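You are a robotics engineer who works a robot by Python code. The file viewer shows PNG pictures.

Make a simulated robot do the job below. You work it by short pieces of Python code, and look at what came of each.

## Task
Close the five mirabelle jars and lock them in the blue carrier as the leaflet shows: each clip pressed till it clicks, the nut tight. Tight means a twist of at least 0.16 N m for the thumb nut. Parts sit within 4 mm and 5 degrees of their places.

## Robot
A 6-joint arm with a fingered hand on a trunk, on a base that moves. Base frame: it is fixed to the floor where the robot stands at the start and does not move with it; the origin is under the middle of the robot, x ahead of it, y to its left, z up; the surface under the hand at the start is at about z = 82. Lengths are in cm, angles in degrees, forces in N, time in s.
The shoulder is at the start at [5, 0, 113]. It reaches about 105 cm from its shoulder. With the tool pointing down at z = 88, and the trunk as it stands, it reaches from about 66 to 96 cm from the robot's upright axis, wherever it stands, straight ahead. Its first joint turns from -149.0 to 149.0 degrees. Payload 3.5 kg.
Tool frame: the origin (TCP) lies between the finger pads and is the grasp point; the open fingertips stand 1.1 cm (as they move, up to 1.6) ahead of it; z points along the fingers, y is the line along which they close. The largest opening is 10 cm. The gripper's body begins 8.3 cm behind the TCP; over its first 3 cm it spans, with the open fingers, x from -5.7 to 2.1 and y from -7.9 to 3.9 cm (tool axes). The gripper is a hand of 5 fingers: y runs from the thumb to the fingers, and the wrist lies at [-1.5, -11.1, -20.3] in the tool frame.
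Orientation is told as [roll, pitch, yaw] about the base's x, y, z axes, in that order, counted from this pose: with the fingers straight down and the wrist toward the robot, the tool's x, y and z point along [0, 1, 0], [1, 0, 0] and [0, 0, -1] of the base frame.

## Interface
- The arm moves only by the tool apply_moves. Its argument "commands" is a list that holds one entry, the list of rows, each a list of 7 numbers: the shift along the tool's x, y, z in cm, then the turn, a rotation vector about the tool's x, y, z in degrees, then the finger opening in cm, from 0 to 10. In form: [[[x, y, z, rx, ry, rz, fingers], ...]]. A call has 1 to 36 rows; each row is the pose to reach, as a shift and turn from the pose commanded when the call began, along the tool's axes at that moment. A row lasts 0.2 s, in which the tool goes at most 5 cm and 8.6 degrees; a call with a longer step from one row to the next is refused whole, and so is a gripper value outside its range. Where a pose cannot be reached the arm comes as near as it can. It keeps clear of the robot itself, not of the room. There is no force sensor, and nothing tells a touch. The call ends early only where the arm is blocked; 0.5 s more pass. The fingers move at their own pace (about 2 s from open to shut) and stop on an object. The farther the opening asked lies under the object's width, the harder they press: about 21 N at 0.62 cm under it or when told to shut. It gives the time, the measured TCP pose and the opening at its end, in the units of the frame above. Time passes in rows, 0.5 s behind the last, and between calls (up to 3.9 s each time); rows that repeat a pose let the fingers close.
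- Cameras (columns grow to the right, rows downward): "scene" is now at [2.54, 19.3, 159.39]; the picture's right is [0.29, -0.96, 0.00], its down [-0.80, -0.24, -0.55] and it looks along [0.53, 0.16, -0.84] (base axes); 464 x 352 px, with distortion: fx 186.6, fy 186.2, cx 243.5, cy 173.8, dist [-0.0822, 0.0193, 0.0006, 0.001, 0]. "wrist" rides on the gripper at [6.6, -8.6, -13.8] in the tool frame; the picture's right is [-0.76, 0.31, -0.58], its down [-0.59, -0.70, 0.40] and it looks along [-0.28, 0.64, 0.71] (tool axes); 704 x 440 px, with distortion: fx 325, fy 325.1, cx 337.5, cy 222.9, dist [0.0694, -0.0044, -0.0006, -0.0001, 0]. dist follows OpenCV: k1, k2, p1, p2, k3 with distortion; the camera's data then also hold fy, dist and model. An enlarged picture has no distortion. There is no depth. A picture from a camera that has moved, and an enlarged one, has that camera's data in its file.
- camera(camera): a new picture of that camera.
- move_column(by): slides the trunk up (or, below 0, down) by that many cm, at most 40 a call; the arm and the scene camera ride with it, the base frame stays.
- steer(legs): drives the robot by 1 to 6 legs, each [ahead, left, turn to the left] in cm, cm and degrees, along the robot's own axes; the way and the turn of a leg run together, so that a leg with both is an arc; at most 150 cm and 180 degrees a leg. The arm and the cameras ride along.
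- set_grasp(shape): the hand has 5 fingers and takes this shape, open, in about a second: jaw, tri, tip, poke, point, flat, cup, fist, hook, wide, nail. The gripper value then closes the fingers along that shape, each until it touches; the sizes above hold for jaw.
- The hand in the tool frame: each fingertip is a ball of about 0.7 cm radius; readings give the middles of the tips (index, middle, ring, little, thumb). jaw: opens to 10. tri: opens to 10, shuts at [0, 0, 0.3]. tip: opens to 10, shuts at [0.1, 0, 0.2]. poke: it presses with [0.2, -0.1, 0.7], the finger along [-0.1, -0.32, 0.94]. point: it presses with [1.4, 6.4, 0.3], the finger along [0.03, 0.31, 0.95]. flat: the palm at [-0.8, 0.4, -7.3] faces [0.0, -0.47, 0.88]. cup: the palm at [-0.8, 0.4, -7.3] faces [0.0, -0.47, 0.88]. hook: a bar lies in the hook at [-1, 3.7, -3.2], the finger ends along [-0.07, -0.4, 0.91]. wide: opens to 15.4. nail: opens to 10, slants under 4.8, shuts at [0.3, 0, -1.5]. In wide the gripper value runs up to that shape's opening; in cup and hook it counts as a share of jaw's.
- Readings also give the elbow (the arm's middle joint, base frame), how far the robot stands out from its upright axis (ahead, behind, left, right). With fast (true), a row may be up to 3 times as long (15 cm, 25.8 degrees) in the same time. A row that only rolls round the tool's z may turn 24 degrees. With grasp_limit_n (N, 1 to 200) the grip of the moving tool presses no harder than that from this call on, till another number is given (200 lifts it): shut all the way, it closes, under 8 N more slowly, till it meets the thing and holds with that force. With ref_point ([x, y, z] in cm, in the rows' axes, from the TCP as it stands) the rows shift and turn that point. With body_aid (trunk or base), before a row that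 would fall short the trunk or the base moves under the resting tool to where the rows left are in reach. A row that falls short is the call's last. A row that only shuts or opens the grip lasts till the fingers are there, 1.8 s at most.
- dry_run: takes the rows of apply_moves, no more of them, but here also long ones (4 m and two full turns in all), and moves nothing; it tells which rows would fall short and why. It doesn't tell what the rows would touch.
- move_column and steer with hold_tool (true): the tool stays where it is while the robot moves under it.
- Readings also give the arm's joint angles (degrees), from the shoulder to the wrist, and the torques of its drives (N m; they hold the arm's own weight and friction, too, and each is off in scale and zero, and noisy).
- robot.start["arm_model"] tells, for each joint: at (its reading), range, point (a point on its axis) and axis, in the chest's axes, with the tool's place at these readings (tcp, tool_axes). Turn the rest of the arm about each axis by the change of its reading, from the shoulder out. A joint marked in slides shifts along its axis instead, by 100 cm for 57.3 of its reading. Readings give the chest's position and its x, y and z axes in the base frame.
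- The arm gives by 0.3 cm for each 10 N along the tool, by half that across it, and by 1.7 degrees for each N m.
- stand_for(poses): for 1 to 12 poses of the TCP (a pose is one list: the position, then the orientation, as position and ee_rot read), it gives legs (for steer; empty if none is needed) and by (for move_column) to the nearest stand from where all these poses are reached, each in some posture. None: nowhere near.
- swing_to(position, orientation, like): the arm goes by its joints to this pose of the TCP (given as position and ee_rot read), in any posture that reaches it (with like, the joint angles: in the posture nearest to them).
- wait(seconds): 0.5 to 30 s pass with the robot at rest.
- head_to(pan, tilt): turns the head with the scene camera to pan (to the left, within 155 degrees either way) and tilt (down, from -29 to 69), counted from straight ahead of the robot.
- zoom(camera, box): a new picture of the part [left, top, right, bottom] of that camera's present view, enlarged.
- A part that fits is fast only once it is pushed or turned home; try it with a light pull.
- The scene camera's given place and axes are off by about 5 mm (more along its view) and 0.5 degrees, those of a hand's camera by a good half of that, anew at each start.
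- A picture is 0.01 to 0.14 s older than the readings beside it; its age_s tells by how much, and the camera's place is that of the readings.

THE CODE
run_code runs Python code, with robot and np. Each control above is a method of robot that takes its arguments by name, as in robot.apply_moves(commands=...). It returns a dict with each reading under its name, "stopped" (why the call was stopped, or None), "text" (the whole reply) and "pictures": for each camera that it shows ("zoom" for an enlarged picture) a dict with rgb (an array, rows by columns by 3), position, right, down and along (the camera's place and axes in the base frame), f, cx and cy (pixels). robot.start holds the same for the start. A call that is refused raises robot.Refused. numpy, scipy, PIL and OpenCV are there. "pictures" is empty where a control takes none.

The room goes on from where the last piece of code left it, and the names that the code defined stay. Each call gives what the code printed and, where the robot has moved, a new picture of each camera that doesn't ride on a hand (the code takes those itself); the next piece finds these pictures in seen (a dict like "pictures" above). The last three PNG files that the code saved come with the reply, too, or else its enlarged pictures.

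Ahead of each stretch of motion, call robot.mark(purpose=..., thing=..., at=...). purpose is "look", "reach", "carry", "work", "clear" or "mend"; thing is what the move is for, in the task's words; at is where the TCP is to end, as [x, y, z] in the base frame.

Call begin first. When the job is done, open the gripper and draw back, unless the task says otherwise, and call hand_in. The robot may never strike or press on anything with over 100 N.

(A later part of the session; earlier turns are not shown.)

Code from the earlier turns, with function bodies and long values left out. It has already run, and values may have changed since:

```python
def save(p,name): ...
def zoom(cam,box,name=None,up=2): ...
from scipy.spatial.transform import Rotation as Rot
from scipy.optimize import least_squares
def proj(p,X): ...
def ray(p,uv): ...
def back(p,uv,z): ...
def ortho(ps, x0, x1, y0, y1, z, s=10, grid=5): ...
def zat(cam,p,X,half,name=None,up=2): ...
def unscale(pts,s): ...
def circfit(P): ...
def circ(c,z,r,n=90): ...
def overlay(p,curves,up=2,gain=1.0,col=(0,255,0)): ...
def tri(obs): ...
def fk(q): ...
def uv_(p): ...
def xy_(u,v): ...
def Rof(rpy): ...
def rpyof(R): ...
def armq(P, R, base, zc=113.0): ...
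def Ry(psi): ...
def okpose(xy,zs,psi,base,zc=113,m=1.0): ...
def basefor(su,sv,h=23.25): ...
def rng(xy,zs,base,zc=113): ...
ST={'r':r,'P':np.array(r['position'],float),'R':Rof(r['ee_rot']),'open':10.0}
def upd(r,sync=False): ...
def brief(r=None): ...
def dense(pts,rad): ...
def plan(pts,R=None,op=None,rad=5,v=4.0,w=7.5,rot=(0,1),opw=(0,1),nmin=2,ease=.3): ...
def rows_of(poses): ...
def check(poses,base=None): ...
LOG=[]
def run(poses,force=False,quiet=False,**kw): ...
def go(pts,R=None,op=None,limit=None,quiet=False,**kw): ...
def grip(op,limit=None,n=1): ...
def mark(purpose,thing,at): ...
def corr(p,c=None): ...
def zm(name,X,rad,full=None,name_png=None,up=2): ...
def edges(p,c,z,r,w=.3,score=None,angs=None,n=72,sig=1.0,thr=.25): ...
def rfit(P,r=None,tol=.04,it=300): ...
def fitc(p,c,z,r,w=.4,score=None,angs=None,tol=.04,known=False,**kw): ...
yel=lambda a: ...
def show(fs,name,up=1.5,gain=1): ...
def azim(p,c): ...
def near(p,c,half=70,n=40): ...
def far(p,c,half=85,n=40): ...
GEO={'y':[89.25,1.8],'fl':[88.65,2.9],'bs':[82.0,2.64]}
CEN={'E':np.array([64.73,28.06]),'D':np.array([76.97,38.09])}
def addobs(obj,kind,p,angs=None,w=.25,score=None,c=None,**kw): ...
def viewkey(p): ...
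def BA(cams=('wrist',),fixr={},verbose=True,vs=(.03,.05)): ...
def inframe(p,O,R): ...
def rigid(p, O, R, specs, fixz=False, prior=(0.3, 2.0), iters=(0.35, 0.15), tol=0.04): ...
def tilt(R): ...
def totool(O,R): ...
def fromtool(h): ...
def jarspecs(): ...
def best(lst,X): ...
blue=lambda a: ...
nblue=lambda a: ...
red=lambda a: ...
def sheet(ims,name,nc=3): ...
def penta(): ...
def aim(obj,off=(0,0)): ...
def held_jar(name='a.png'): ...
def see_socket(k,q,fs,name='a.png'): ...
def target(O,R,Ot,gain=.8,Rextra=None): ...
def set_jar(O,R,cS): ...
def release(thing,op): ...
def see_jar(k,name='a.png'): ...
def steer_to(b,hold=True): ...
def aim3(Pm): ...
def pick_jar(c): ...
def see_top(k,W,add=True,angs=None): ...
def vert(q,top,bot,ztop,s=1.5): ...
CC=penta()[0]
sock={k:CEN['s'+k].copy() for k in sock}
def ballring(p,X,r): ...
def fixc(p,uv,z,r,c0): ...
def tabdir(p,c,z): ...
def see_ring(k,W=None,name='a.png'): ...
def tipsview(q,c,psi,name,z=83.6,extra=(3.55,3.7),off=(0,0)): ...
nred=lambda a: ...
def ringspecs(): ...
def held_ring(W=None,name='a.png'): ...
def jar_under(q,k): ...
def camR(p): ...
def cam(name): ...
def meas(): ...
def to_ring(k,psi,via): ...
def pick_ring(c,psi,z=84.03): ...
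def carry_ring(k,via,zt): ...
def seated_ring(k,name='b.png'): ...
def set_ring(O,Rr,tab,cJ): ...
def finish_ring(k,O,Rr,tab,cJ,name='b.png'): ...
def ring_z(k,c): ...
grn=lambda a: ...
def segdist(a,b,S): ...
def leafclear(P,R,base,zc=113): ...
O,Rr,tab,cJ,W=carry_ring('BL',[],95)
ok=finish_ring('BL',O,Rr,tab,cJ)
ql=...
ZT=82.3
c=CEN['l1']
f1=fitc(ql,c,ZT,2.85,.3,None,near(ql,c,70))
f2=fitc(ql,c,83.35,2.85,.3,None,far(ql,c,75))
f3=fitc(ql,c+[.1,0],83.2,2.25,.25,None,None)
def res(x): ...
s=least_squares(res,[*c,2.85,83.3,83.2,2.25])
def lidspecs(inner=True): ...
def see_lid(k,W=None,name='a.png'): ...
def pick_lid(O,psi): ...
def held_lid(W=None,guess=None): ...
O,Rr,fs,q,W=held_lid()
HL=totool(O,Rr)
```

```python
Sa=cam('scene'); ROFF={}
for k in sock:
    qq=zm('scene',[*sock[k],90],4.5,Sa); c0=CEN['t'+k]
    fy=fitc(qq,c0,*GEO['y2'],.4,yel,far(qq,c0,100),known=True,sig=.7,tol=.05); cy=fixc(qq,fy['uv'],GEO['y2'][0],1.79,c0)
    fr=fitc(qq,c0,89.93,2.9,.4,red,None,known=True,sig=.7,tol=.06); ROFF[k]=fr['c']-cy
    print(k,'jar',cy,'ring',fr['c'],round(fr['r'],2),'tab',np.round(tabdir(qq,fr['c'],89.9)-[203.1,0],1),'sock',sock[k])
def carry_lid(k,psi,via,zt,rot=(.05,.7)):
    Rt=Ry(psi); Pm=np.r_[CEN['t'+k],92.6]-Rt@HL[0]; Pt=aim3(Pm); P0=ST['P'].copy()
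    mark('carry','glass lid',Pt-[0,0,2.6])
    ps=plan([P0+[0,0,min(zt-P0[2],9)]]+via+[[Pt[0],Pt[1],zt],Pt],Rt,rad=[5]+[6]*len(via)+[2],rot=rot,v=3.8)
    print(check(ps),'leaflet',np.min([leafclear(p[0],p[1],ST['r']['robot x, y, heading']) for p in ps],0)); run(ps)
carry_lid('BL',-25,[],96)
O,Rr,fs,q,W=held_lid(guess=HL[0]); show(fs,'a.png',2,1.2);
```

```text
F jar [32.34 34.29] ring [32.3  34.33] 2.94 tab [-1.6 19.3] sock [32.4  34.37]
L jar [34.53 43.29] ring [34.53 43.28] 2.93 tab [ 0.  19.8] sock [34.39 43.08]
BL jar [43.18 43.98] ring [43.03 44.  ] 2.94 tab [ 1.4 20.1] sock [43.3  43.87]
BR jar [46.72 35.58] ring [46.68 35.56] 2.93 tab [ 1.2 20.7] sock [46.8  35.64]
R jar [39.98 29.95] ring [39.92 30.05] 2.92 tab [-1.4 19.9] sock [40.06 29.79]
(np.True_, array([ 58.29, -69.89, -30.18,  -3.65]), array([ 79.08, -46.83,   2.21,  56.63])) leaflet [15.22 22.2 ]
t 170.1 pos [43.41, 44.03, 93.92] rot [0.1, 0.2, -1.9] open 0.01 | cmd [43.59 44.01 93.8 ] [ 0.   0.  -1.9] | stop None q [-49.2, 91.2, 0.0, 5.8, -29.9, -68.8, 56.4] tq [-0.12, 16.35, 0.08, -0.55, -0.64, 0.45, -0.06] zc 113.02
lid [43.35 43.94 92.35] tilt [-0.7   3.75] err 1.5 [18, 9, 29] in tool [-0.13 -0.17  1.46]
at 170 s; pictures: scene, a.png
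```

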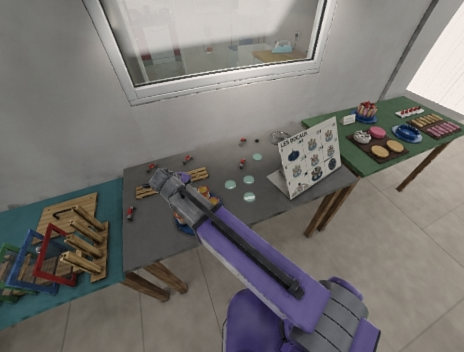

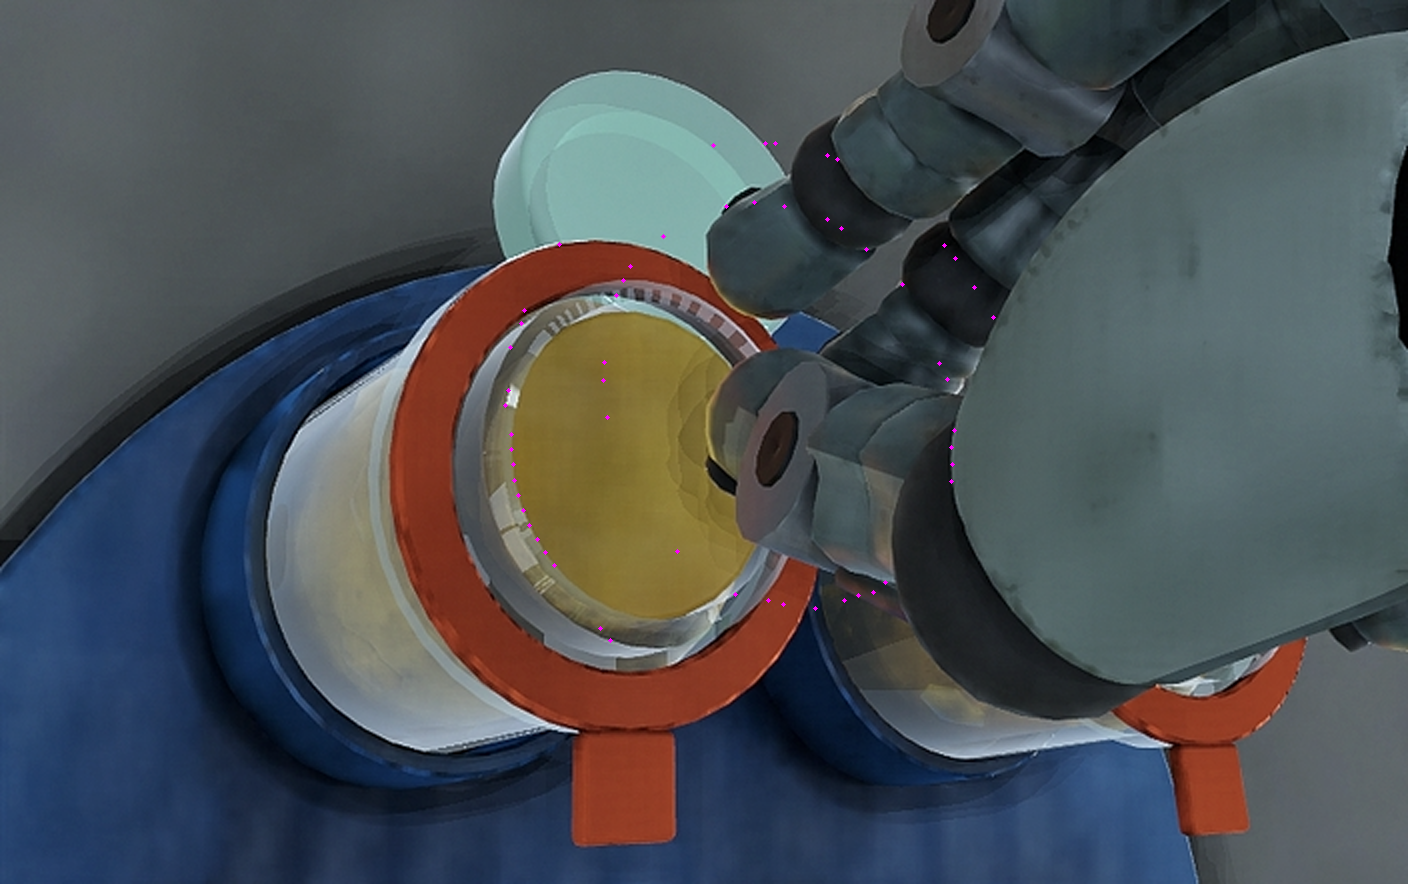

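```python
save(overlay(W,[],2,1.2),'a.png')
X=back(q,unscale([645,205],2),83); print(X,uv_(X))
qd=zm('wrist',X,4,W,'b.png',2)
Sa=cam('scene'); zm('scene',[55,35,85],20,Sa,'c.png',2.5);
```

```text
[50.82 42.98 83.  ] [63.61 19.6 ]
at 170 s; pictures: a.png, b.png, c.png
```

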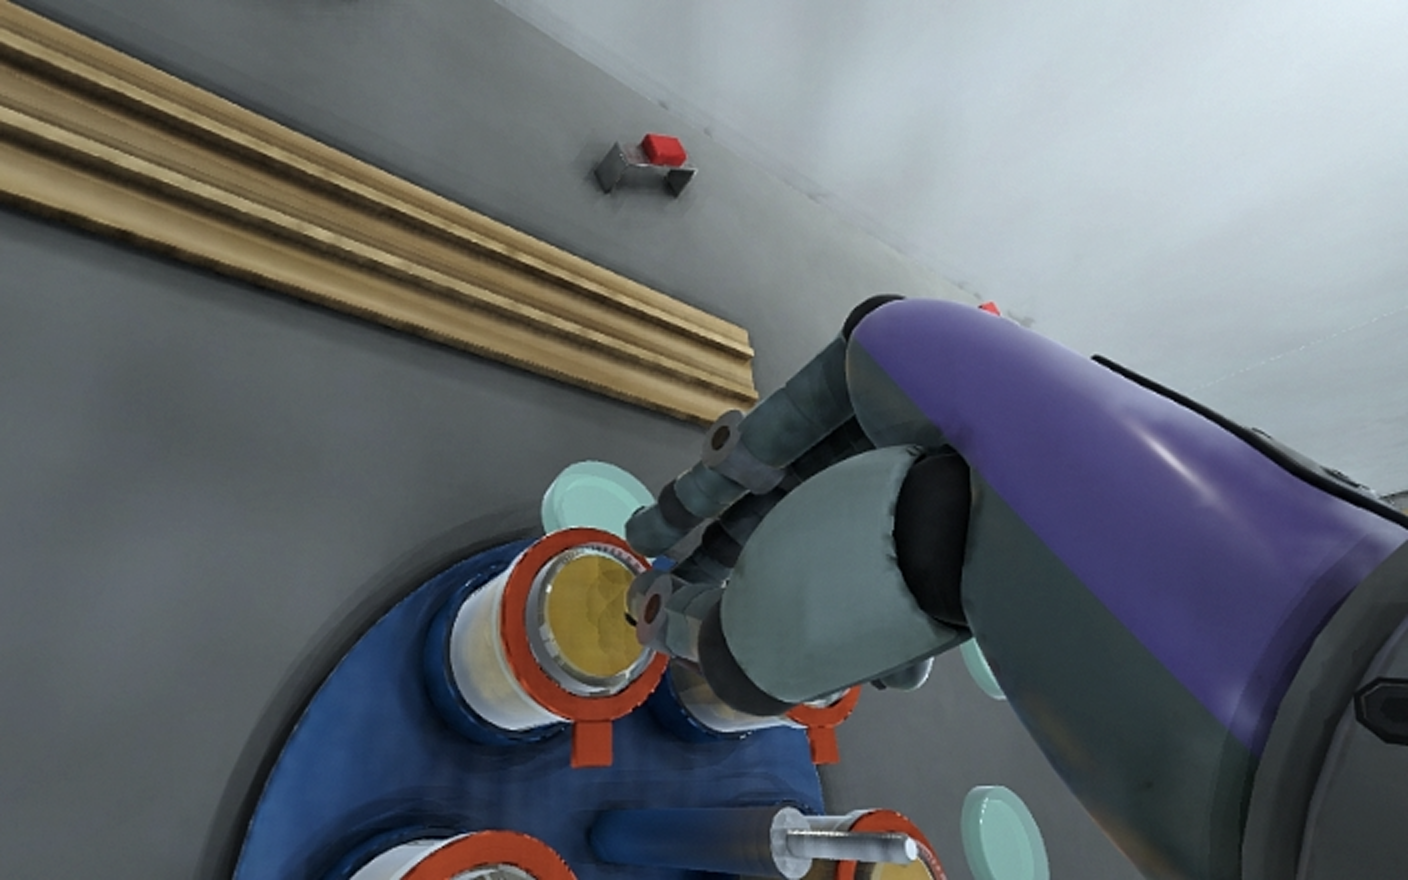

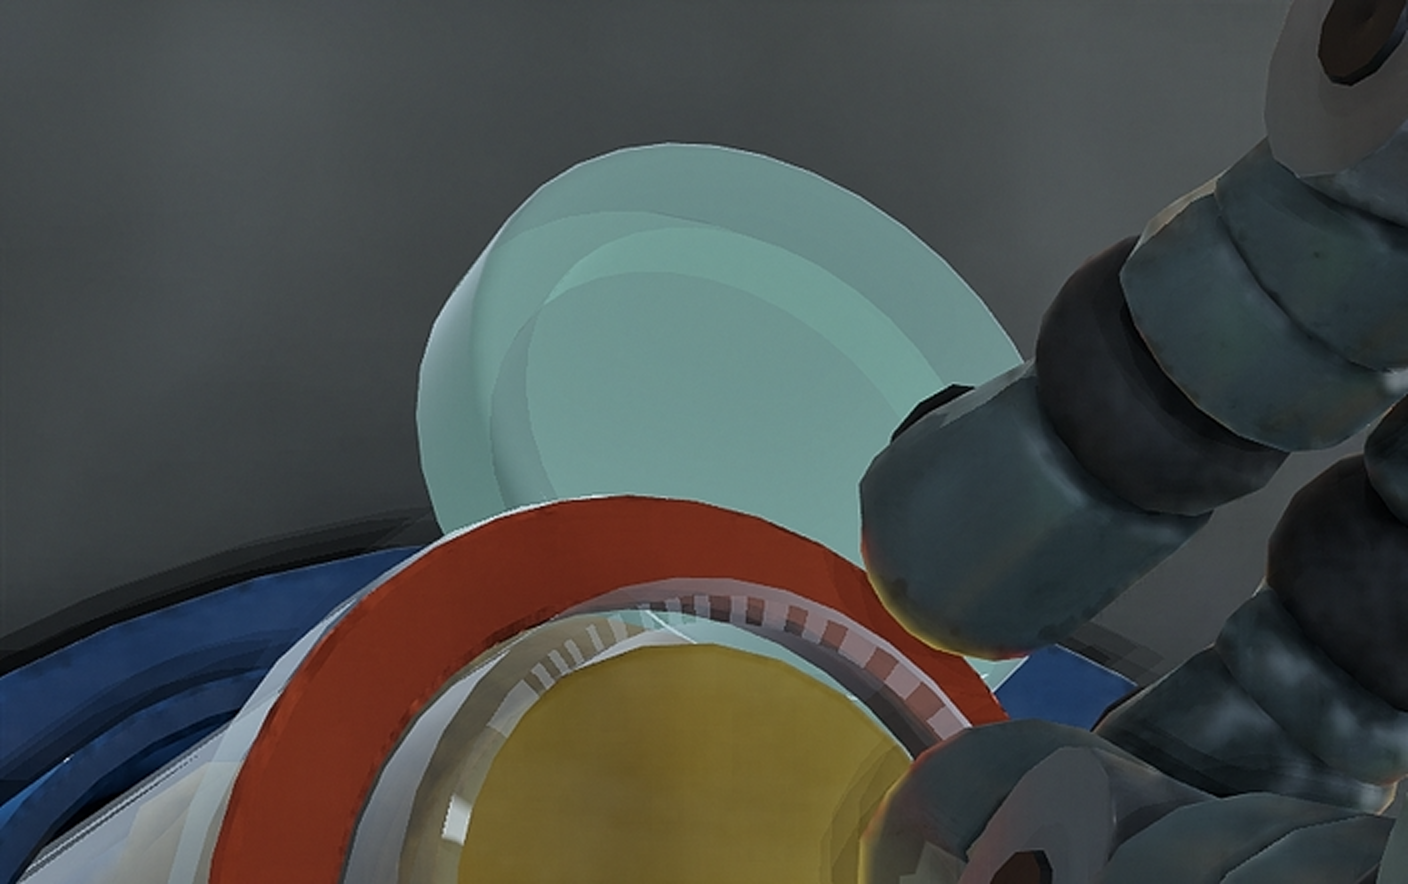

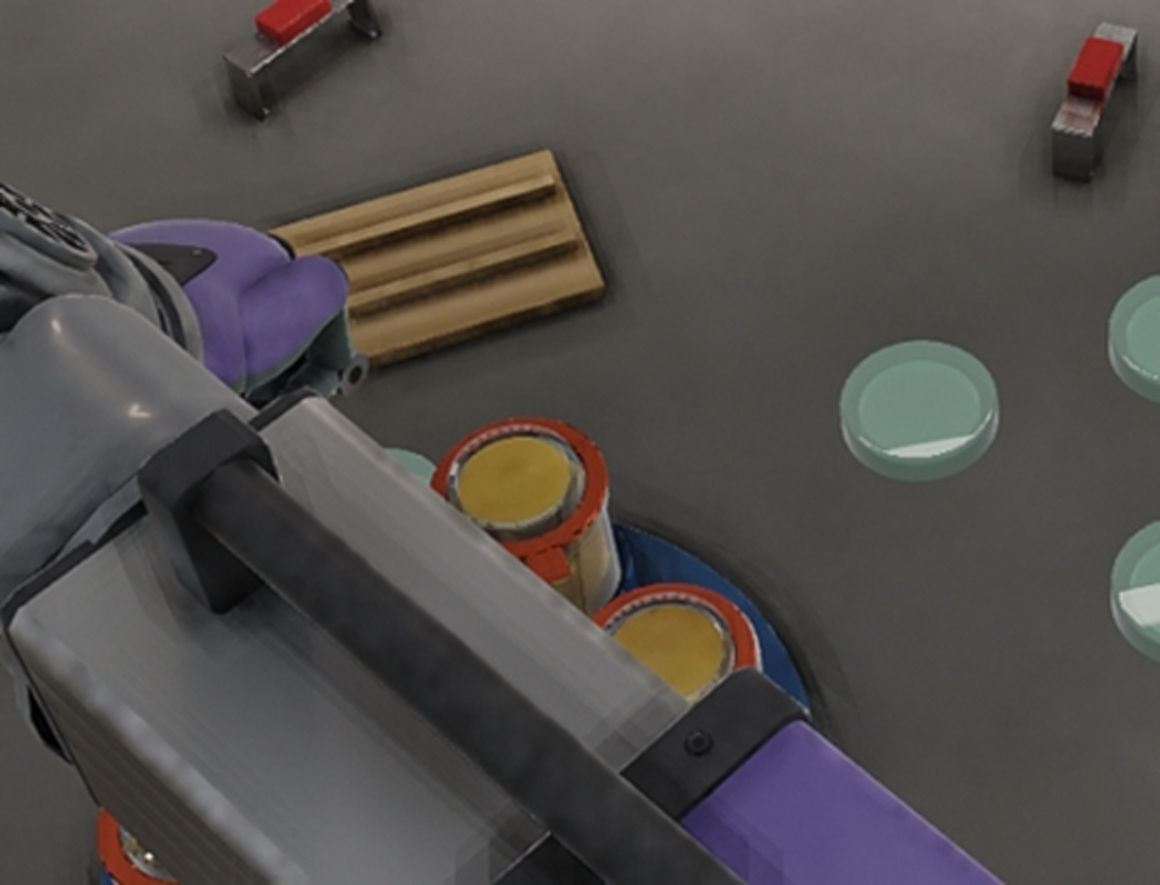

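```python
Xl=np.array([50.9,43.0])
mark('mend','glass lid',[*Xl,84]); P0=ST['P'].copy()
ps=plan([P0+[0,0,1.2],[*Xl,95.3],[*Xl,88.5]],Ry(88),7.2,rad=[1.5,2.5],rot=(0.02,.72),opw=(0,.6),w=8.3); print(check(ps),len(ps)); r=run(ps); print(r['fingertips'])
W=cam('wrist'); qd=zm('wrist',[*Xl,83.3],4.6,W,'a.png',2)
Sa=cam('scene'); sd=zm('scene',[*Xl,86],7,Sa,'b.png',2.5);
```

```text
(np.True_, array([ 57.02, -84.98, -30.16, -85.74]), array([ 71.01, -55.34,  36.96,  56.57])) 27
t 175.7 pos [50.82, 43.08, 88.57] rot [0.1, 0.1, 111.1] open 7.14 | cmd [50.9 43.  88.5] [  0.    0.  111.1] | stop None q [-29.1, 86.7, 0.0, 13.1, 36.9, -82.5, -85.7] tq [0.13, 19.16, -0.51, -1.89, 0.78, 0.03, -0.12] zc 113.02
[[0.96, 4.18, 0.38], [-0.87, 4.31, 0.41], [-2.28, -1.67, -4.06], [-3.32, -1.62, -4.84], [0.0, -4.51, 0.25]]
at 176 s; pictures: scene, a.png, b.png
```

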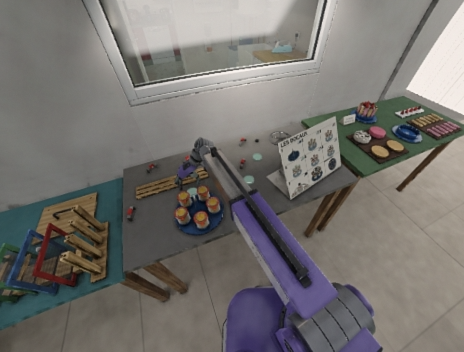

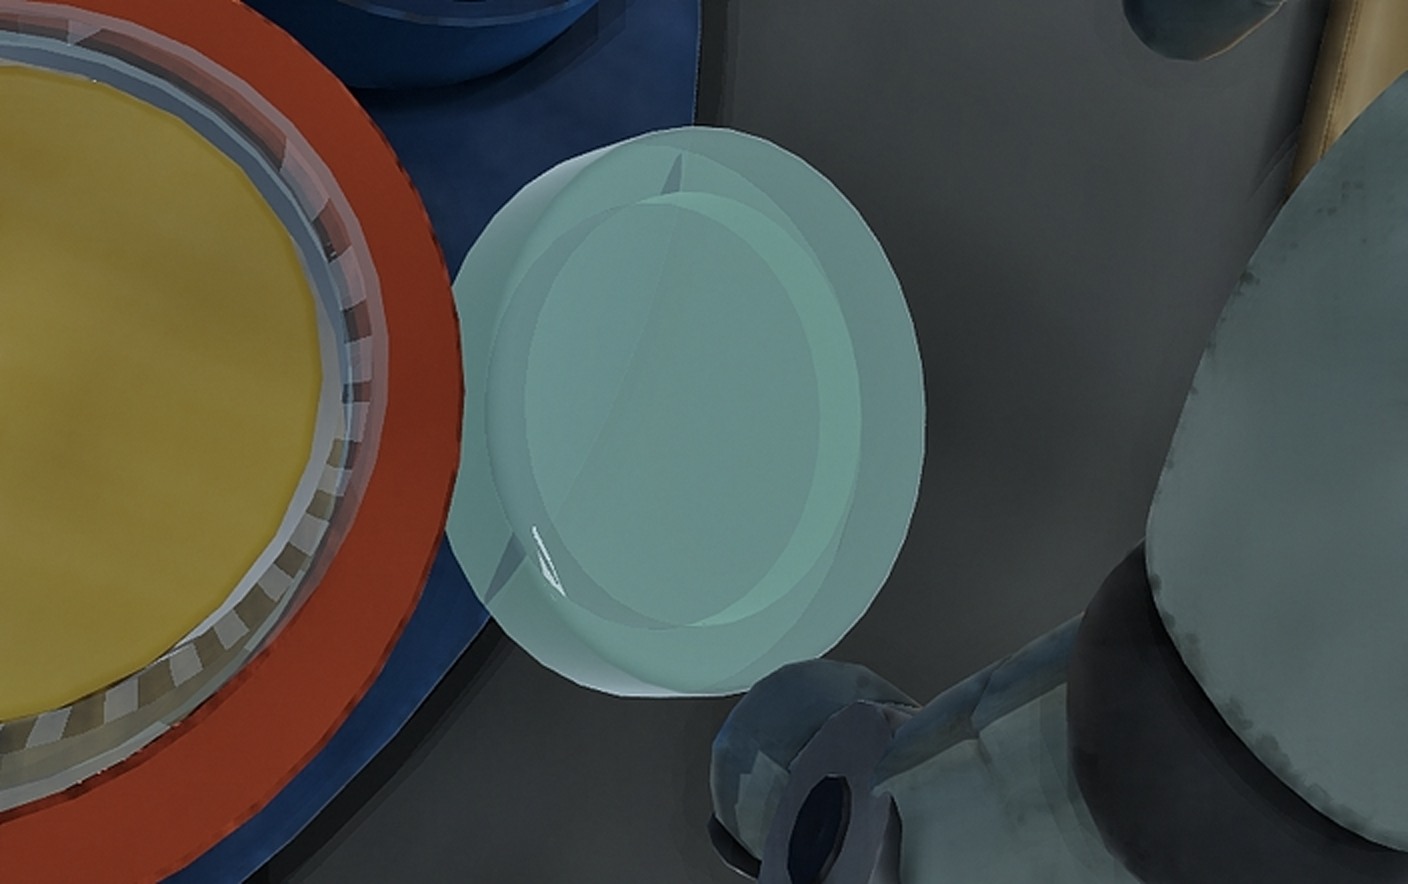

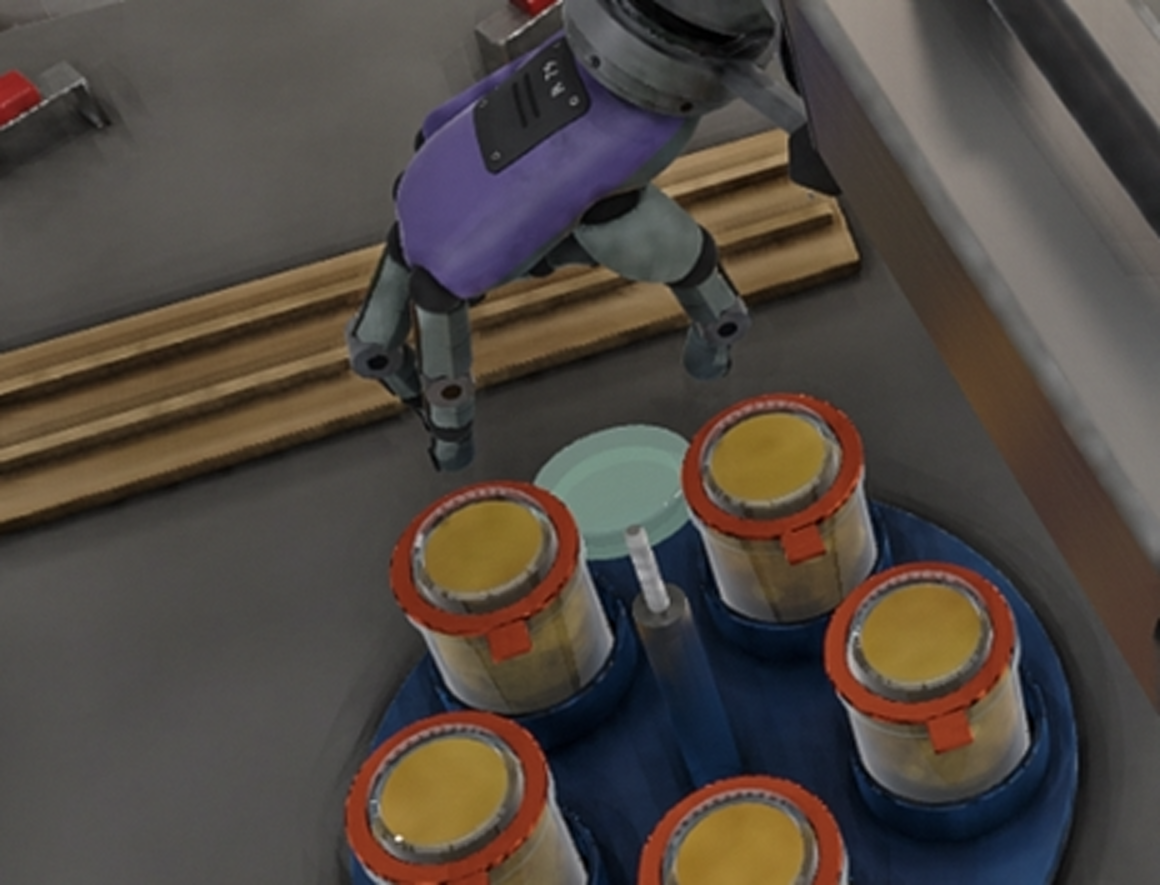

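```python
D_=[(0,2.85,[(455,285),(495,213),(448,540),(487,605),(530,662),(575,687),(620,696)]),(1.07,2.85,[(700,126),(780,143),(860,217),(905,300),(925,410),(910,520),(865,610)]),
(.7,2.2,[(525,410),(545,300),(700,191),(845,330),(861,420),(830,540),(690,628)]),(0,2.2,[(820,420),(800,320),(740,235),(650,203),(800,510)])]
def res(x):
    R_=Rot.from_rotvec(np.radians([x[3],x[4],0])).as_matrix(); q_=inframe(qd,x[:3],R_)
    return np.concatenate([np.linalg.norm(back(q_,unscale(uv,2),h)[:,:2],axis=1)-r_ for h,r_,uv in D_])
s=least_squares(res,[*Xl,83,-5,12]); print(s.x,s.fun); O=s.x[:3]; Rl=Rot.from_rotvec(np.radians([s.x[3],s.x[4],0])).as_matrix()
sp=[(0,2.85,None,lambda q:azim(q,(0,0))+np.r_[np.linspace(-75,-35,16),np.linspace(30,75,16)]),(1.07,2.85,None,lambda q:far(q,(0,0),70)),(.7,2.2,None,None)]
O,Rl,fs,e=rigid(qd,O,Rl,sp,prior=(.2,3),iters=(.1,.07)); print(O,tilt(Rl),e,uv_(O),uv_(tilt(Rl)),'lowest',O[2]-2.85*np.linalg.norm(Rl[:2,2]),'from carrier',np.linalg.norm(O[:2]-CC))
cs=[circ((0,0),h,r_)@Rl.T+O for h,r_ in ((0,2.85),(1.07,2.85),(.7,2.2),(0,2.2))]
save(overlay(qd,cs,1.6),'a.png'); save(overlay(sd,cs[:2],2.5),'b.png')
```

```text
[50.43 42.38 82.94 -5.56 12.51] [-0.03  0.02 -0.01 -0.05  0.04  0.03 -0.   -0.01  0.02 -0.03 -0.    0.01 -0.   -0.02  0.01  0.02  0.02 -0.03  0.02  0.01  0.01  0.03  0.01  0.01 -0.01 -0.02]
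[50.43 42.41 82.88] [11.69  5.44] 0.26419602362918804 [63.03 19.23] [12.89  0.42] lowest 82.24120800621537 from carrier 12.147061082152069
at 176 s; pictures: a.png, b.png
```

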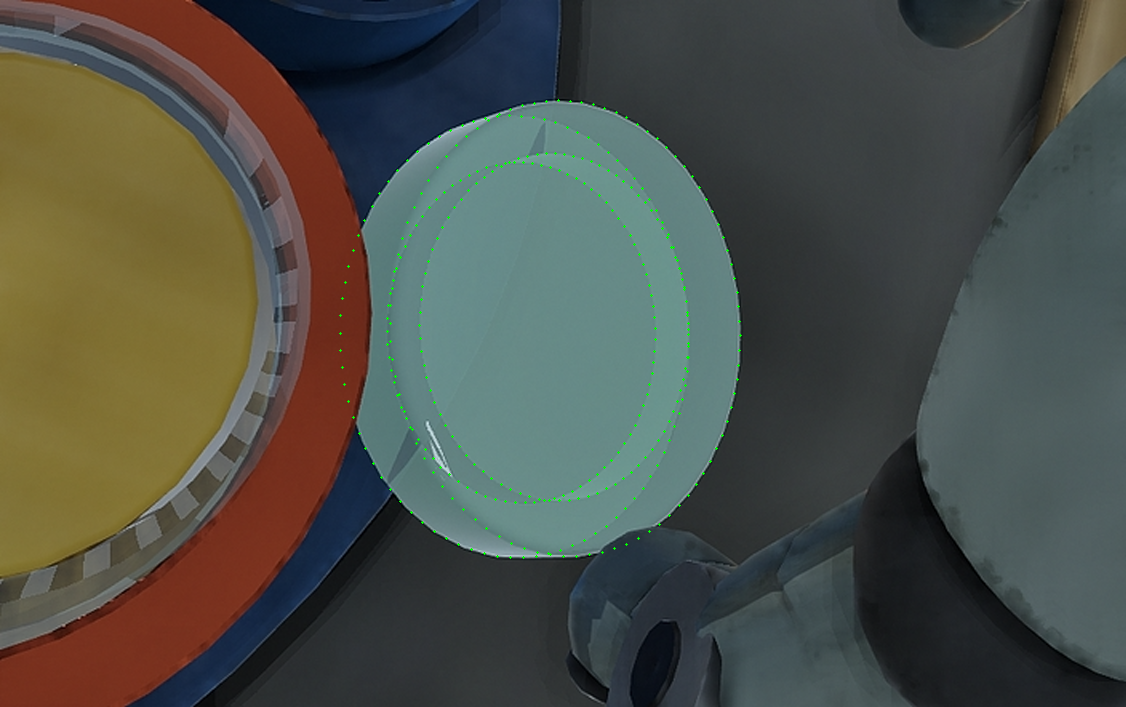

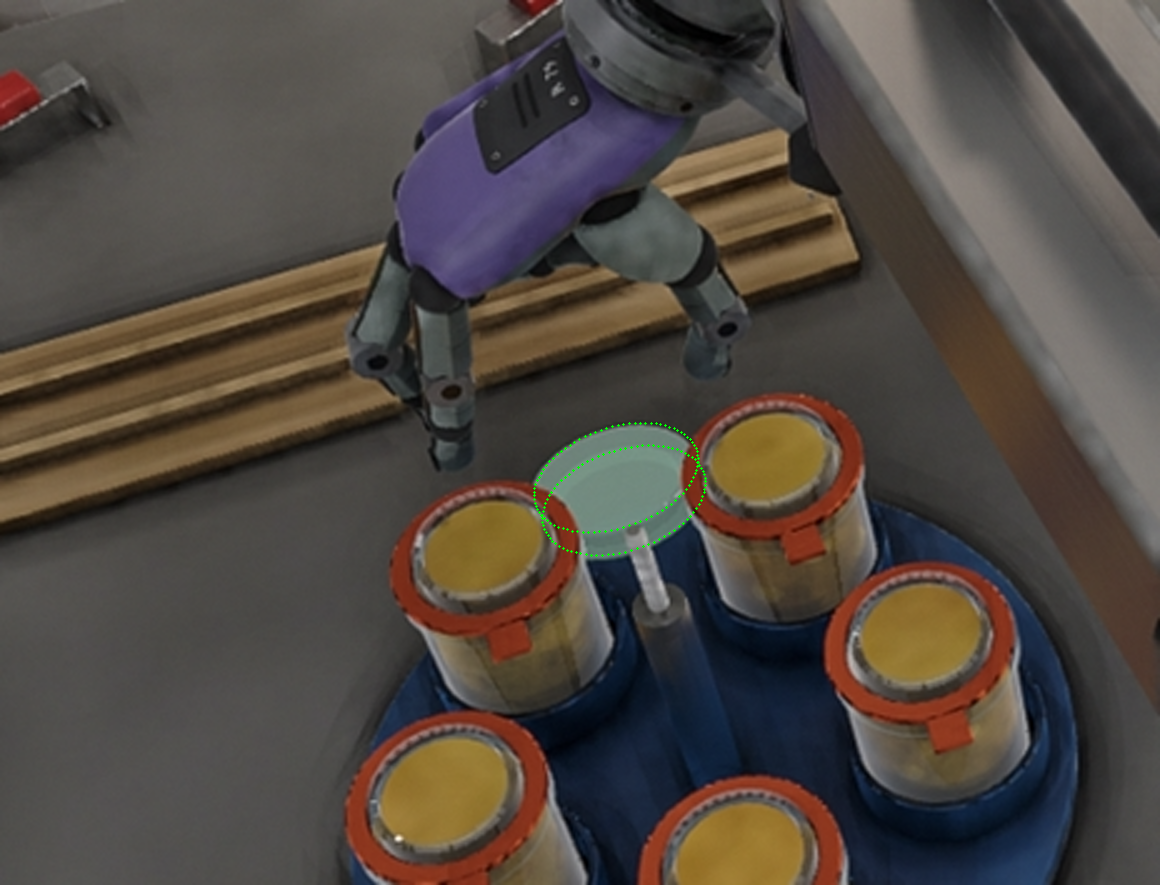

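```python
Rt=Rl@Ry(88); Pm=O-Rt@np.array([.12,-.15,.98]); Pt=aim3(Pm); mark('mend','glass lid',Pt)
ps=plan([Pt+Rl[:,2]*2.2,Pt],Rt,op=7.0,v=1.2,rad=1,rot=(0,.55)); print(check(ps))
run(ps); r=grip(0.0,limit=18); print(r['fingertips'])
def held_lid(W=None,guess=None,Rg=None):
    W=W or cam('wrist'); P,R=meas(); q=zm('wrist',P+[0,0,-1.4],4.8,W)
    Rg=Rot.from_rotvec(np.cross([0,0,1.],-R[:,2])).as_matrix()
    O,Rr,fs,e=rigid(q,P+R@(np.array([.15,-.2,1.0]) if guess is None else guess),Rg,lidspecs(),prior=(.15,2),iters=(.35,.2,.1) if guess is None else (.2,.1))
    h=totool(O,Rr); print('lid',O,'tilt',tilt(Rr),'err',round(e,2),[len(f['uv']) for f in fs],'in tool',h[0],tilt(h[1])); return O,Rr,fs,q,W
O1,Rr,fs,q,W=held_lid(); show(fs,'a.png',1.6); HL=totool(O1,Rr)
```

```text
(np.True_, array([ 71.72, -90.85,  36.98, -84.85]), array([ 75.82, -83.81,  37.46, -80.05]))
t 176.8 pos [51.11, 42.81, 86.82] rot [8.1, 0.4, 111.2] open 7.14 | cmd [50.7  42.63 83.83] [ 12.98   0.86 111.22] | stop None q [-28.7, 85.3, 0.0, 14.9, 37.4, -88.0, -82.0] tq [-0.41, 20.39, -0.13, -3.09, 0.81, 0.0, -0.14] zc 113.17
t 180.2 pos [51.11, 42.82, 86.83] rot [8.0, 0.4, 111.2] open 0.01 | cmd [50.7  42.63 83.83] [ 12.98   0.86 111.22] | stop None q [-28.7, 85.3, 0.0, 14.9, 37.4, -88.0, -82.0] tq [0.0, 19.9, 0.1, -2.68, 0.85, -0.1, -0.09] zc 113.17
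[[0.89, 0.39, 0.09], [-0.95, 0.34, 0.47], [-2.28, -1.67, -4.06], [-3.32, -1.62, -4.84], [0.06, -0.7, 0.34]]
lid [50.89 42.35 85.9 ] tilt [7.68 3.7 ] err 1.26 [8, 11, 28] in tool [ 0.24 -0.4   0.96] [-0.49  0.29]
at 180 s; pictures: scene, a.png
```

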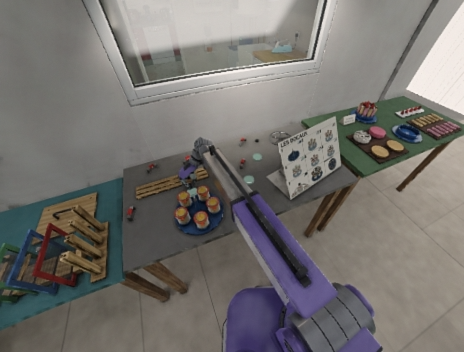

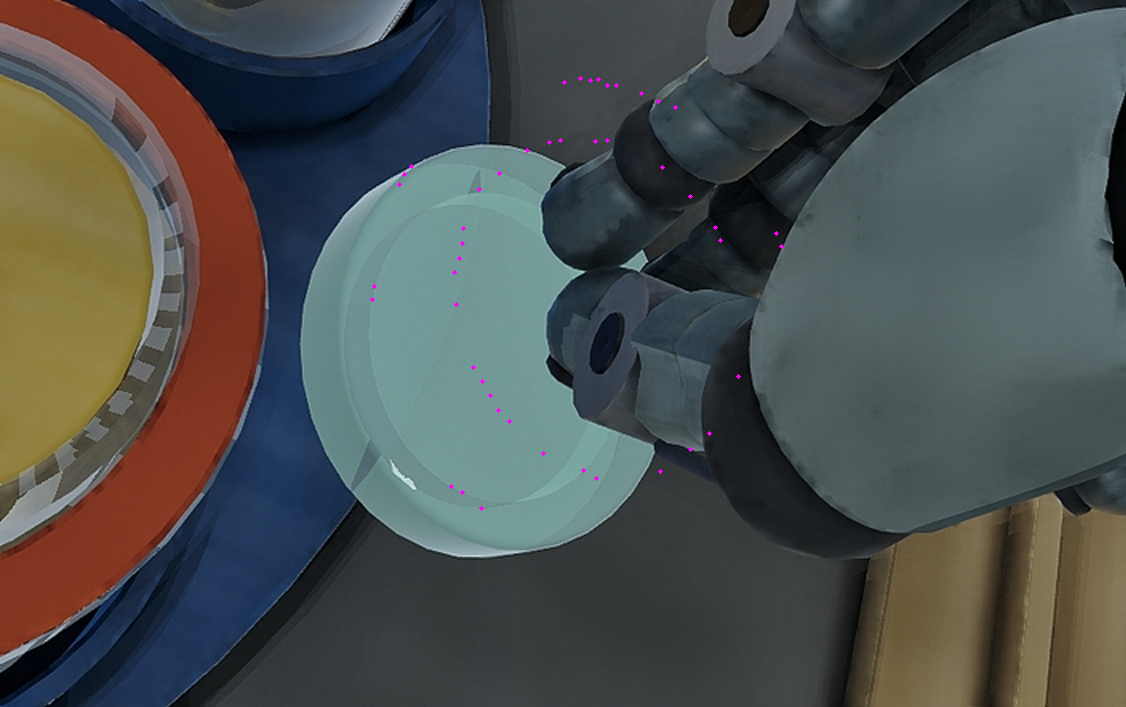

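```python
print(LOG[-2][2]['text'])
upd(ST['r'],True)
def dry(poses):
    r=robot.dry_run(commands=[rows_of(poses)]); return r['text']
for psi,g in ((88,1),(88,.5),(75,1),(65,1),(55,1),(100,1)):
    Rg=Rot.from_rotvec(Rot.from_matrix(Rl).as_rotvec()*g).as_matrix(); Rt=Rg@Ry(psi); Pm=O-Rt@np.array([.12,-.15,.98])
    print(psi,g,np.round(armq(Pm,Rt,ST['r']['robot x, y, heading']),1),dry([(Pm,Rt,7.0)]))
```

```text
t: 176.8
position: [51.11, 42.81, 86.82]
ee_rot: [8.1, 0.4, 111.2]
opening: 7.14
shape: tri
fingertips: [[0.96, 4.18, 0.38], [-0.87, 4.31, 0.41], [-2.28, -1.67, -4.06], [-3.32, -1.62, -4.84], [0.0, -4.51, 0.25]]
joint angles: [-28.7, 85.3, 0.0, 14.9, 37.4, -88.0, -82.0]
joint torques: [-0.41, 20.39, -0.13, -3.09, 0.81, 0.0, -0.14]
elbow: [50.18, 29.14, 107.31]
out of reach, approached as far as the arm can: row 3 (row 3: the arm would meet the robot's body; short by 0.7 cm and 4.0 degrees)
joints allow a turn about the tool's z of: [190.0, 0.0]
trunk travel left (down, up): [-62.5, 8.5]
robot x, y, heading: [-10.6, -1.1, 0.2]
stands out: [75.5, 33.6, 51.4, 31.1]
chest position: [-10.67, -1.04, 113.17]
chest axes: [[1.0, -0.0007, -0.0009], [0.0007, 1.0, -0.0016], [0.0009, 0.0016, 1.0]]
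head pan, tilt: [0.1, 48.0]
88 1 [ 75.7 -90.   37.5 -80.6] would fall short: row 1 (row 1: the arm would meet the robot's body; short by 2.9 cm and 5.0 degrees; the last pose is in reach with the trunk moved by 5.0 cm; with body_aid the robot looks for a place from which the rows are in reach)
fingertips at the last pose, as now bent (base frame): [[49.6, 42.8, 83.9], [51.2, 43.3, 83.2], [54.1, 42.4, 87.3], [55.2, 42.9, 87.9], [50.8, 42.1, 83.6]]
88 0.5 [ 73.3 -84.9  37.2 -84.3] every row is in reach
fingertips at the last pose, as now bent (base frame): [[49.5, 42.8, 83.9], [51.2, 43.3, 83.4], [53.7, 42.2, 87.7], [54.6, 42.6, 88.4], [50.7, 42.1, 83.6]]
75 1 [ 73.2 -82.5  35.5 -69.8] every row is in reach
fingertips at the last pose, as now bent (base frame): [[49.7, 43.0, 83.9], [51.4, 43.1, 83.2], [53.9, 41.8, 87.4], [55.1, 42.1, 88.0], [50.7, 42.0, 83.6]]
65 1 [ 71.4 -76.9  32.9 -60.9] every row is in reach
fingertips at the last pose, as now bent (base frame): [[49.8, 43.1, 83.9], [51.5, 42.9, 83.2], [53.7, 41.3, 87.5], [54.9, 41.5, 88.1], [50.6, 42.0, 83.6]]
55 1 [ 69.7 -71.7  29.3 -51.2] every row is in reach
fingertips at the last pose, as now bent (base frame): [[49.9, 43.3, 83.8], [51.5, 42.8, 83.2], [53.4, 40.9, 87.6], [54.5, 40.9, 88.2], [50.5, 42.0, 83.6]]
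100 1 [ 78.  -97.   38.1 -90.1] would fall short: row 1 (row 1: the arm would meet the robot's body; short by 2.9 cm and 12.0 degrees; no clear posture reaches the last pose from here; it does with the base 30.0 cm ahead and 0.0 to the left; it does with the tool turned by [14.0, -3.0, -3.0] degrees about the base axes; with body_aid the robot looks for a place from which the rows are in reach)
fingertips at the last pose, as now bent (base frame): [[49.6, 42.6, 84.0], [51.0, 43.5, 83.3], [54.2, 43.0, 87.3], [55.1, 43.7, 87.8], [50.9, 42.2, 83.5]]
at 180 s; pictures: scene
```

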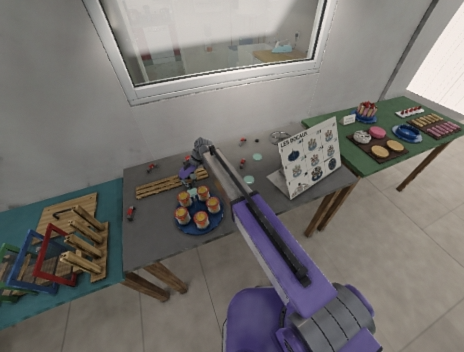

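```python
def run(poses,force=False,quiet=False,**kw):
    ok,lo,hi=check(poses)
    if not ok and not force: raise RuntimeError('out of reach %s %s'%(lo,hi))
    sub=poses if len(poses)<=36 else [poses[i] for i in np.linspace(0,len(poses)-1,36).astype(int)]
    if max(np.linalg.norm(p[0]-ST['P'])+np.linalg.norm(p[1]-ST['R']) for p in poses)>1e-6:
        t=dry(sub)
        if 'every row is in reach' not in t and not force: raise RuntimeError(t)
    for i in range(0,len(poses),36):
        ch=poses[i:i+36]; r=robot.apply_moves(commands=[rows_of(ch)],**kw)
        ST['P'],ST['R'],ST['open']=np.array(ch[-1][0]),ch[-1][1],ch[-1][2]; upd(r); LOG.append((ST['P'].copy(),ST['R'].copy(),{k:v for k,v in r.items() if k!='pictures'}))
        if r['stopped'] or 'out of reach' in r['text']: print('STOPPED',r['text']); upd(r,True); raise RuntimeError('stopped')
    if not quiet: brief()
    return r
Rg=Rot.from_rotvec(Rot.from_matrix(Rl).as_rotvec()*.9).as_matrix()
for psi in (83,81,79):
    Rt=Rg@Ry(psi); Pm=O-Rt@np.array([.12,-.15,1.0])
    Rx=Rg@Ry(psi+2)
    if 'every row' in dry([(Pm,Rx,7.0)]): break
print(psi,Pm)
mark('mend','glass lid',Pm)
ps=plan([Pm+Rl[:,2]*2.6],Rt,op=7.0,v=1,nmin=2,opw=(0,.1)); ps+=[ps[-1]]
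r=run(ps); print(r['fingertips'])
W=cam('wrist'); qd=zm('wrist',[*O[:2],83.3],4.6,W)
sp=[(0,2.85,None,lambda q:near(q,(0,0),60)),(1.07,2.85,None,lambda q:azim(q,(0,0))+np.linspace(-190,-100,30)),(.7,2.2,None,None)]
O,Rl,fs,e=rigid(qd,O,Rl,sp,prior=(.08,1),iters=(.25,.1)); print(O,tilt(Rl),e); show(fs,'a.png',1.5);
```

```text
81 [50.69 42.67 83.83]
Traceback (most recent call last):
  File "code71", line 23, in <module>
    r=run(ps); print(r['fingertips'])
  File "code71", line 8, in run
    if 'every row is in reach' not in t and not force: raise RuntimeError(t)
                                                       ^^^^^^^^^^^^^^^^^^^^^
RuntimeError: would fall short: row 1, 2, 3 (row 1: the arm would meet the robot's body; short by 0.2 cm and 3.0 degrees; another posture of the arm reaches the last pose; with body_aid the robot looks for a place from which the rows are in reach)
fingertips at the last pose, as now bent (base frame): [[50.2, 43.2, 86.5], [51.8, 43.5, 85.8], [54.5, 42.2, 90.0], [55.6, 42.6, 90.6], [51.2, 42.3, 86.1]]
at 180 s; pictures: scene
```

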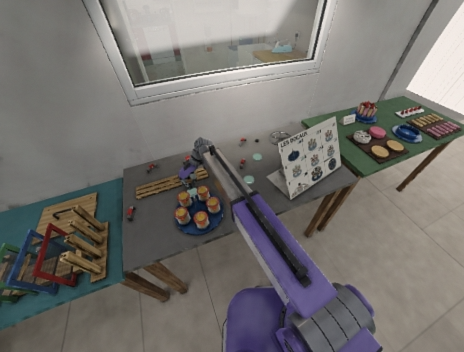

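```python
for psi in (79,77,75,73):
    Rt=Rg@Ry(psi); Pm=O-Rt@np.array([.12,-.15,1.02])
    if 'every row' in dry([(Pm+Rl[:,2]*2.6,Rg@Ry(psi+1),7.0)]): break
print(psi,Pm)
ps=plan([Pm+Rl[:,2]*2.6],Rt,op=7.0,v=1,nmin=2,opw=(0,.1)); ps=[(p[0],p[1],7.0) for p in ps]
ps=[(ps[0][0],Rot.from_matrix(np.array([ST['R']@Rot.from_rotvec([0,0,np.radians(5)]).as_matrix(),ps[0][1]])).mean().as_matrix(),7.0)]+ps[1:]+[ps[-1]]*4
print(dry(ps)[:200])
r=run(ps); print(r['fingertips'])
W=cam('wrist'); qd=zm('wrist',[*O[:2],83.3],4.6,W)
sp=[(0,2.85,None,lambda q:near(q,(0,0),60)),(1.07,2.85,None,lambda q:azim(q,(0,0))+np.linspace(-190,-100,30)),(.7,2.2,None,None)]
O,Rl,fs,e=rigid(qd,O,Rl,sp,prior=(.08,1),iters=(.25,.1)); print(O,tilt(Rl),e); show(fs,'a.png',1.5);
```

```text
79 [50.7  42.67 83.85]
every row is in reach
fingertips at the last pose, as now bent (base frame): [[50.2, 43.2, 86.5], [51.9, 43.4, 85.8], [54.5, 42.1, 90.0], [55.6, 42.5, 90.6], [51.2, 42.3, 86.1]]
t 181.5 pos [51.2, 42.94, 86.33] rot [11.8, 2.6, 102.4] open 6.92 | cmd [51.23 42.92 86.38] [ 11.42   2.58 102.38] | stop None q [-28.8, 85.0, 0.0, 14.8, 36.1, -85.7, -72.5] tq [0.48, 19.55, -0.17, -2.81, 0.75, 0.03, -0.15] zc 113.17
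[[0.94, 4.26, 0.44], [-0.75, 4.25, 0.35], [-2.28, -1.67, -4.06], [-3.32, -1.62, -4.84], [0.01, -4.24, 0.3]]
[50.47 42.45 82.99] [11.68  5.42] 0.26392742124737667
at 182 s; pictures: scene, a.png
```

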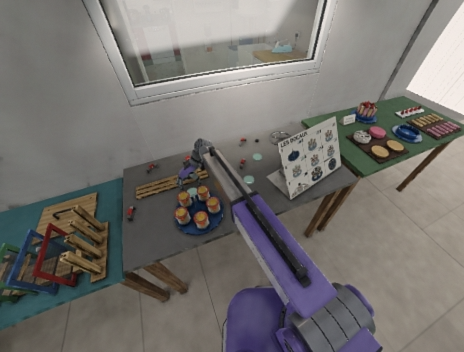

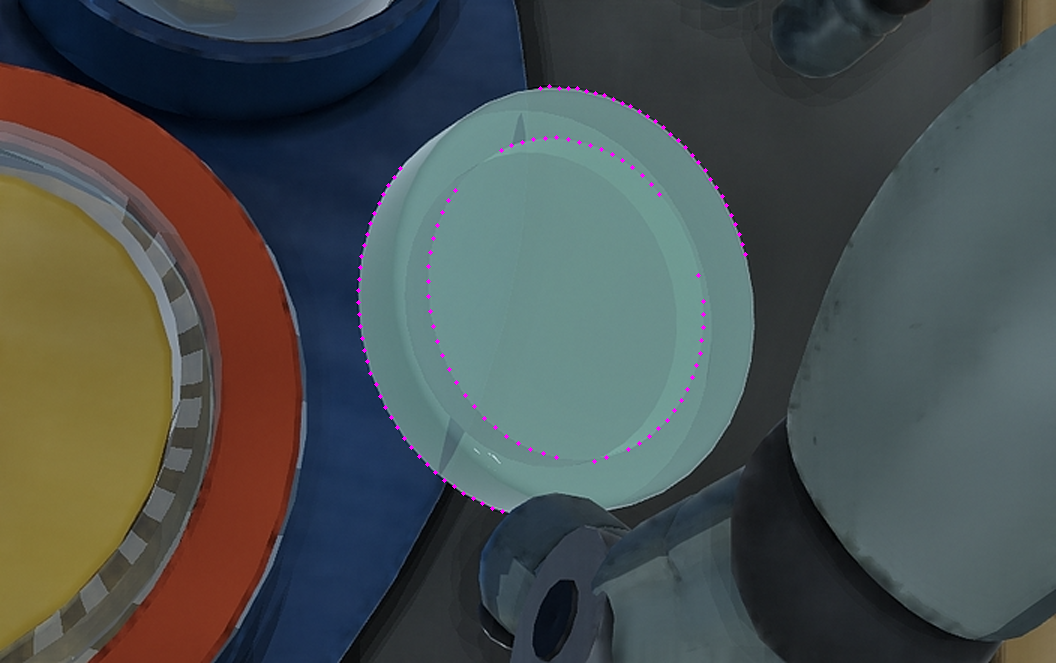

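```python
Rt=ST['R']; Pm=O-meas()[1]@np.array([.12,-.1,.98]); Pt=aim3(Pm); mark('mend','glass lid',Pt)
r=go([Pt],v=.9); 
assert np.linalg.norm(np.array(r['position'])-Pm)<.4
r=grip(0.0,limit=18); print(r['fingertips'])
O1,Rr,fs,q,W=held_lid(); show(fs,'a.png',1.6); HL=totool(O1,Rr)
```

```text
t 182.7 pos [50.85, 42.74, 83.87] rot [11.8, 2.6, 102.4] open 6.92 | cmd [50.8  42.6  83.93] [ 11.42   2.58 102.38] | stop None q [-28.8, 83.1, 0.0, 14.6, 36.2, -84.2, -73.7] tq [-0.1, 19.4, -0.64, -3.71, 0.72, -0.05, -0.15] zc 113.17
t 184.1 pos [50.85, 42.72, 83.88] rot [11.8, 2.6, 102.4] open 5.11 | cmd [50.8  42.6  83.93] [ 11.42   2.58 102.38] | stop None q [-28.8, 83.1, 0.0, 14.6, 36.2, -84.2, -73.7] tq [-0.13, 19.53, -0.29, -3.77, 0.94, -0.02, -0.09] zc 113.17
[[0.93, 3.05, 0.37], [-0.84, 3.14, 0.4], [-2.4, -1.66, -4.31], [-3.26, -1.54, -5.07], [-0.08, -3.58, 0.32]]
lid [50.66 42.21 82.88] tilt [11.51  5.31] err 0.4 [34, 22, 58] in tool [ 0.04 -0.41  1.05] [-0.65  0.1 ]
at 184 s; pictures: scene, a.png
```

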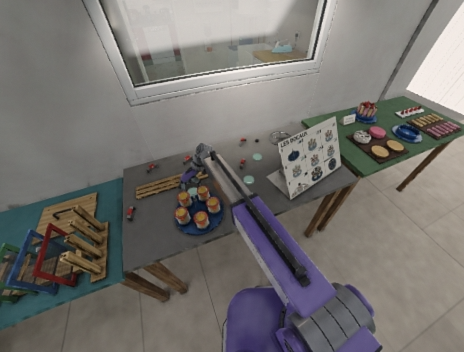

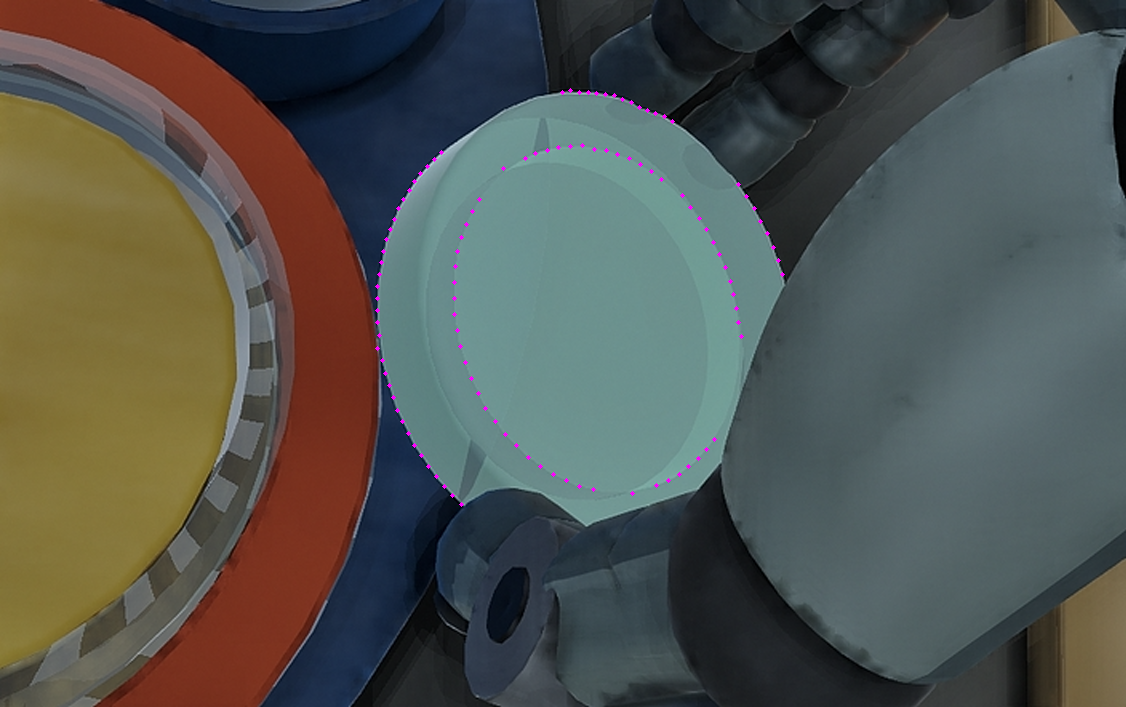

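```python
mark('carry','glass lid',[*CEN['tBR'],91])
r=go([ST['P']+Rl[:,2]*2.0],v=.8); print(r['fingertips'])
O1,Rr,fs,q,W=held_lid(guess=HL[0]); P,R=meas(); tips=np.array(r['fingertips'])@R.T+P
save(overlay(q,[ballring(q,tips[0],.64),ballring(q,tips[1],.64),ballring(q,tips[4],.8)]+[circ((0,0),h,r_)@Rr.T+O1 for h,r_ in ((0,2.85),(1.07,2.85))],2,1.5),'a.png')
Sa=cam('scene'); sd=zm('scene',O1,6,Sa); save(overlay(sd,[circ((0,0),h,r_)@Rr.T+O1 for h,r_ in ((1.07,2.85),)]+[tips[[0,1,4]]],3,1.2),'b.png')
```

```text
t 185.3 pos [51.2, 42.88, 85.8] rot [11.7, 2.7, 102.4] open 4.79 | cmd [51.21 42.79 85.88] [ 11.42   2.58 102.38] | stop None q [-28.8, 84.6, 0.0, 14.8, 36.1, -85.5, -72.8] tq [0.89, 21.0, -0.16, -3.55, 0.94, -0.14, -0.02] zc 113.17
[[0.87, 2.96, 0.45], [-0.9, 3.12, 0.36], [-2.31, -1.97, -5.39], [-3.19, -1.72, -6.21], [-0.07, -3.53, 0.3]]
lid [51.05 42.54 84.82] tilt [10.62  4.61] err 0.36 [34, 16, 59] in tool [ 0.03 -0.27  1.06] [ 0.29 -0.4 ]
at 185 s; pictures: scene, a.png, b.png
```

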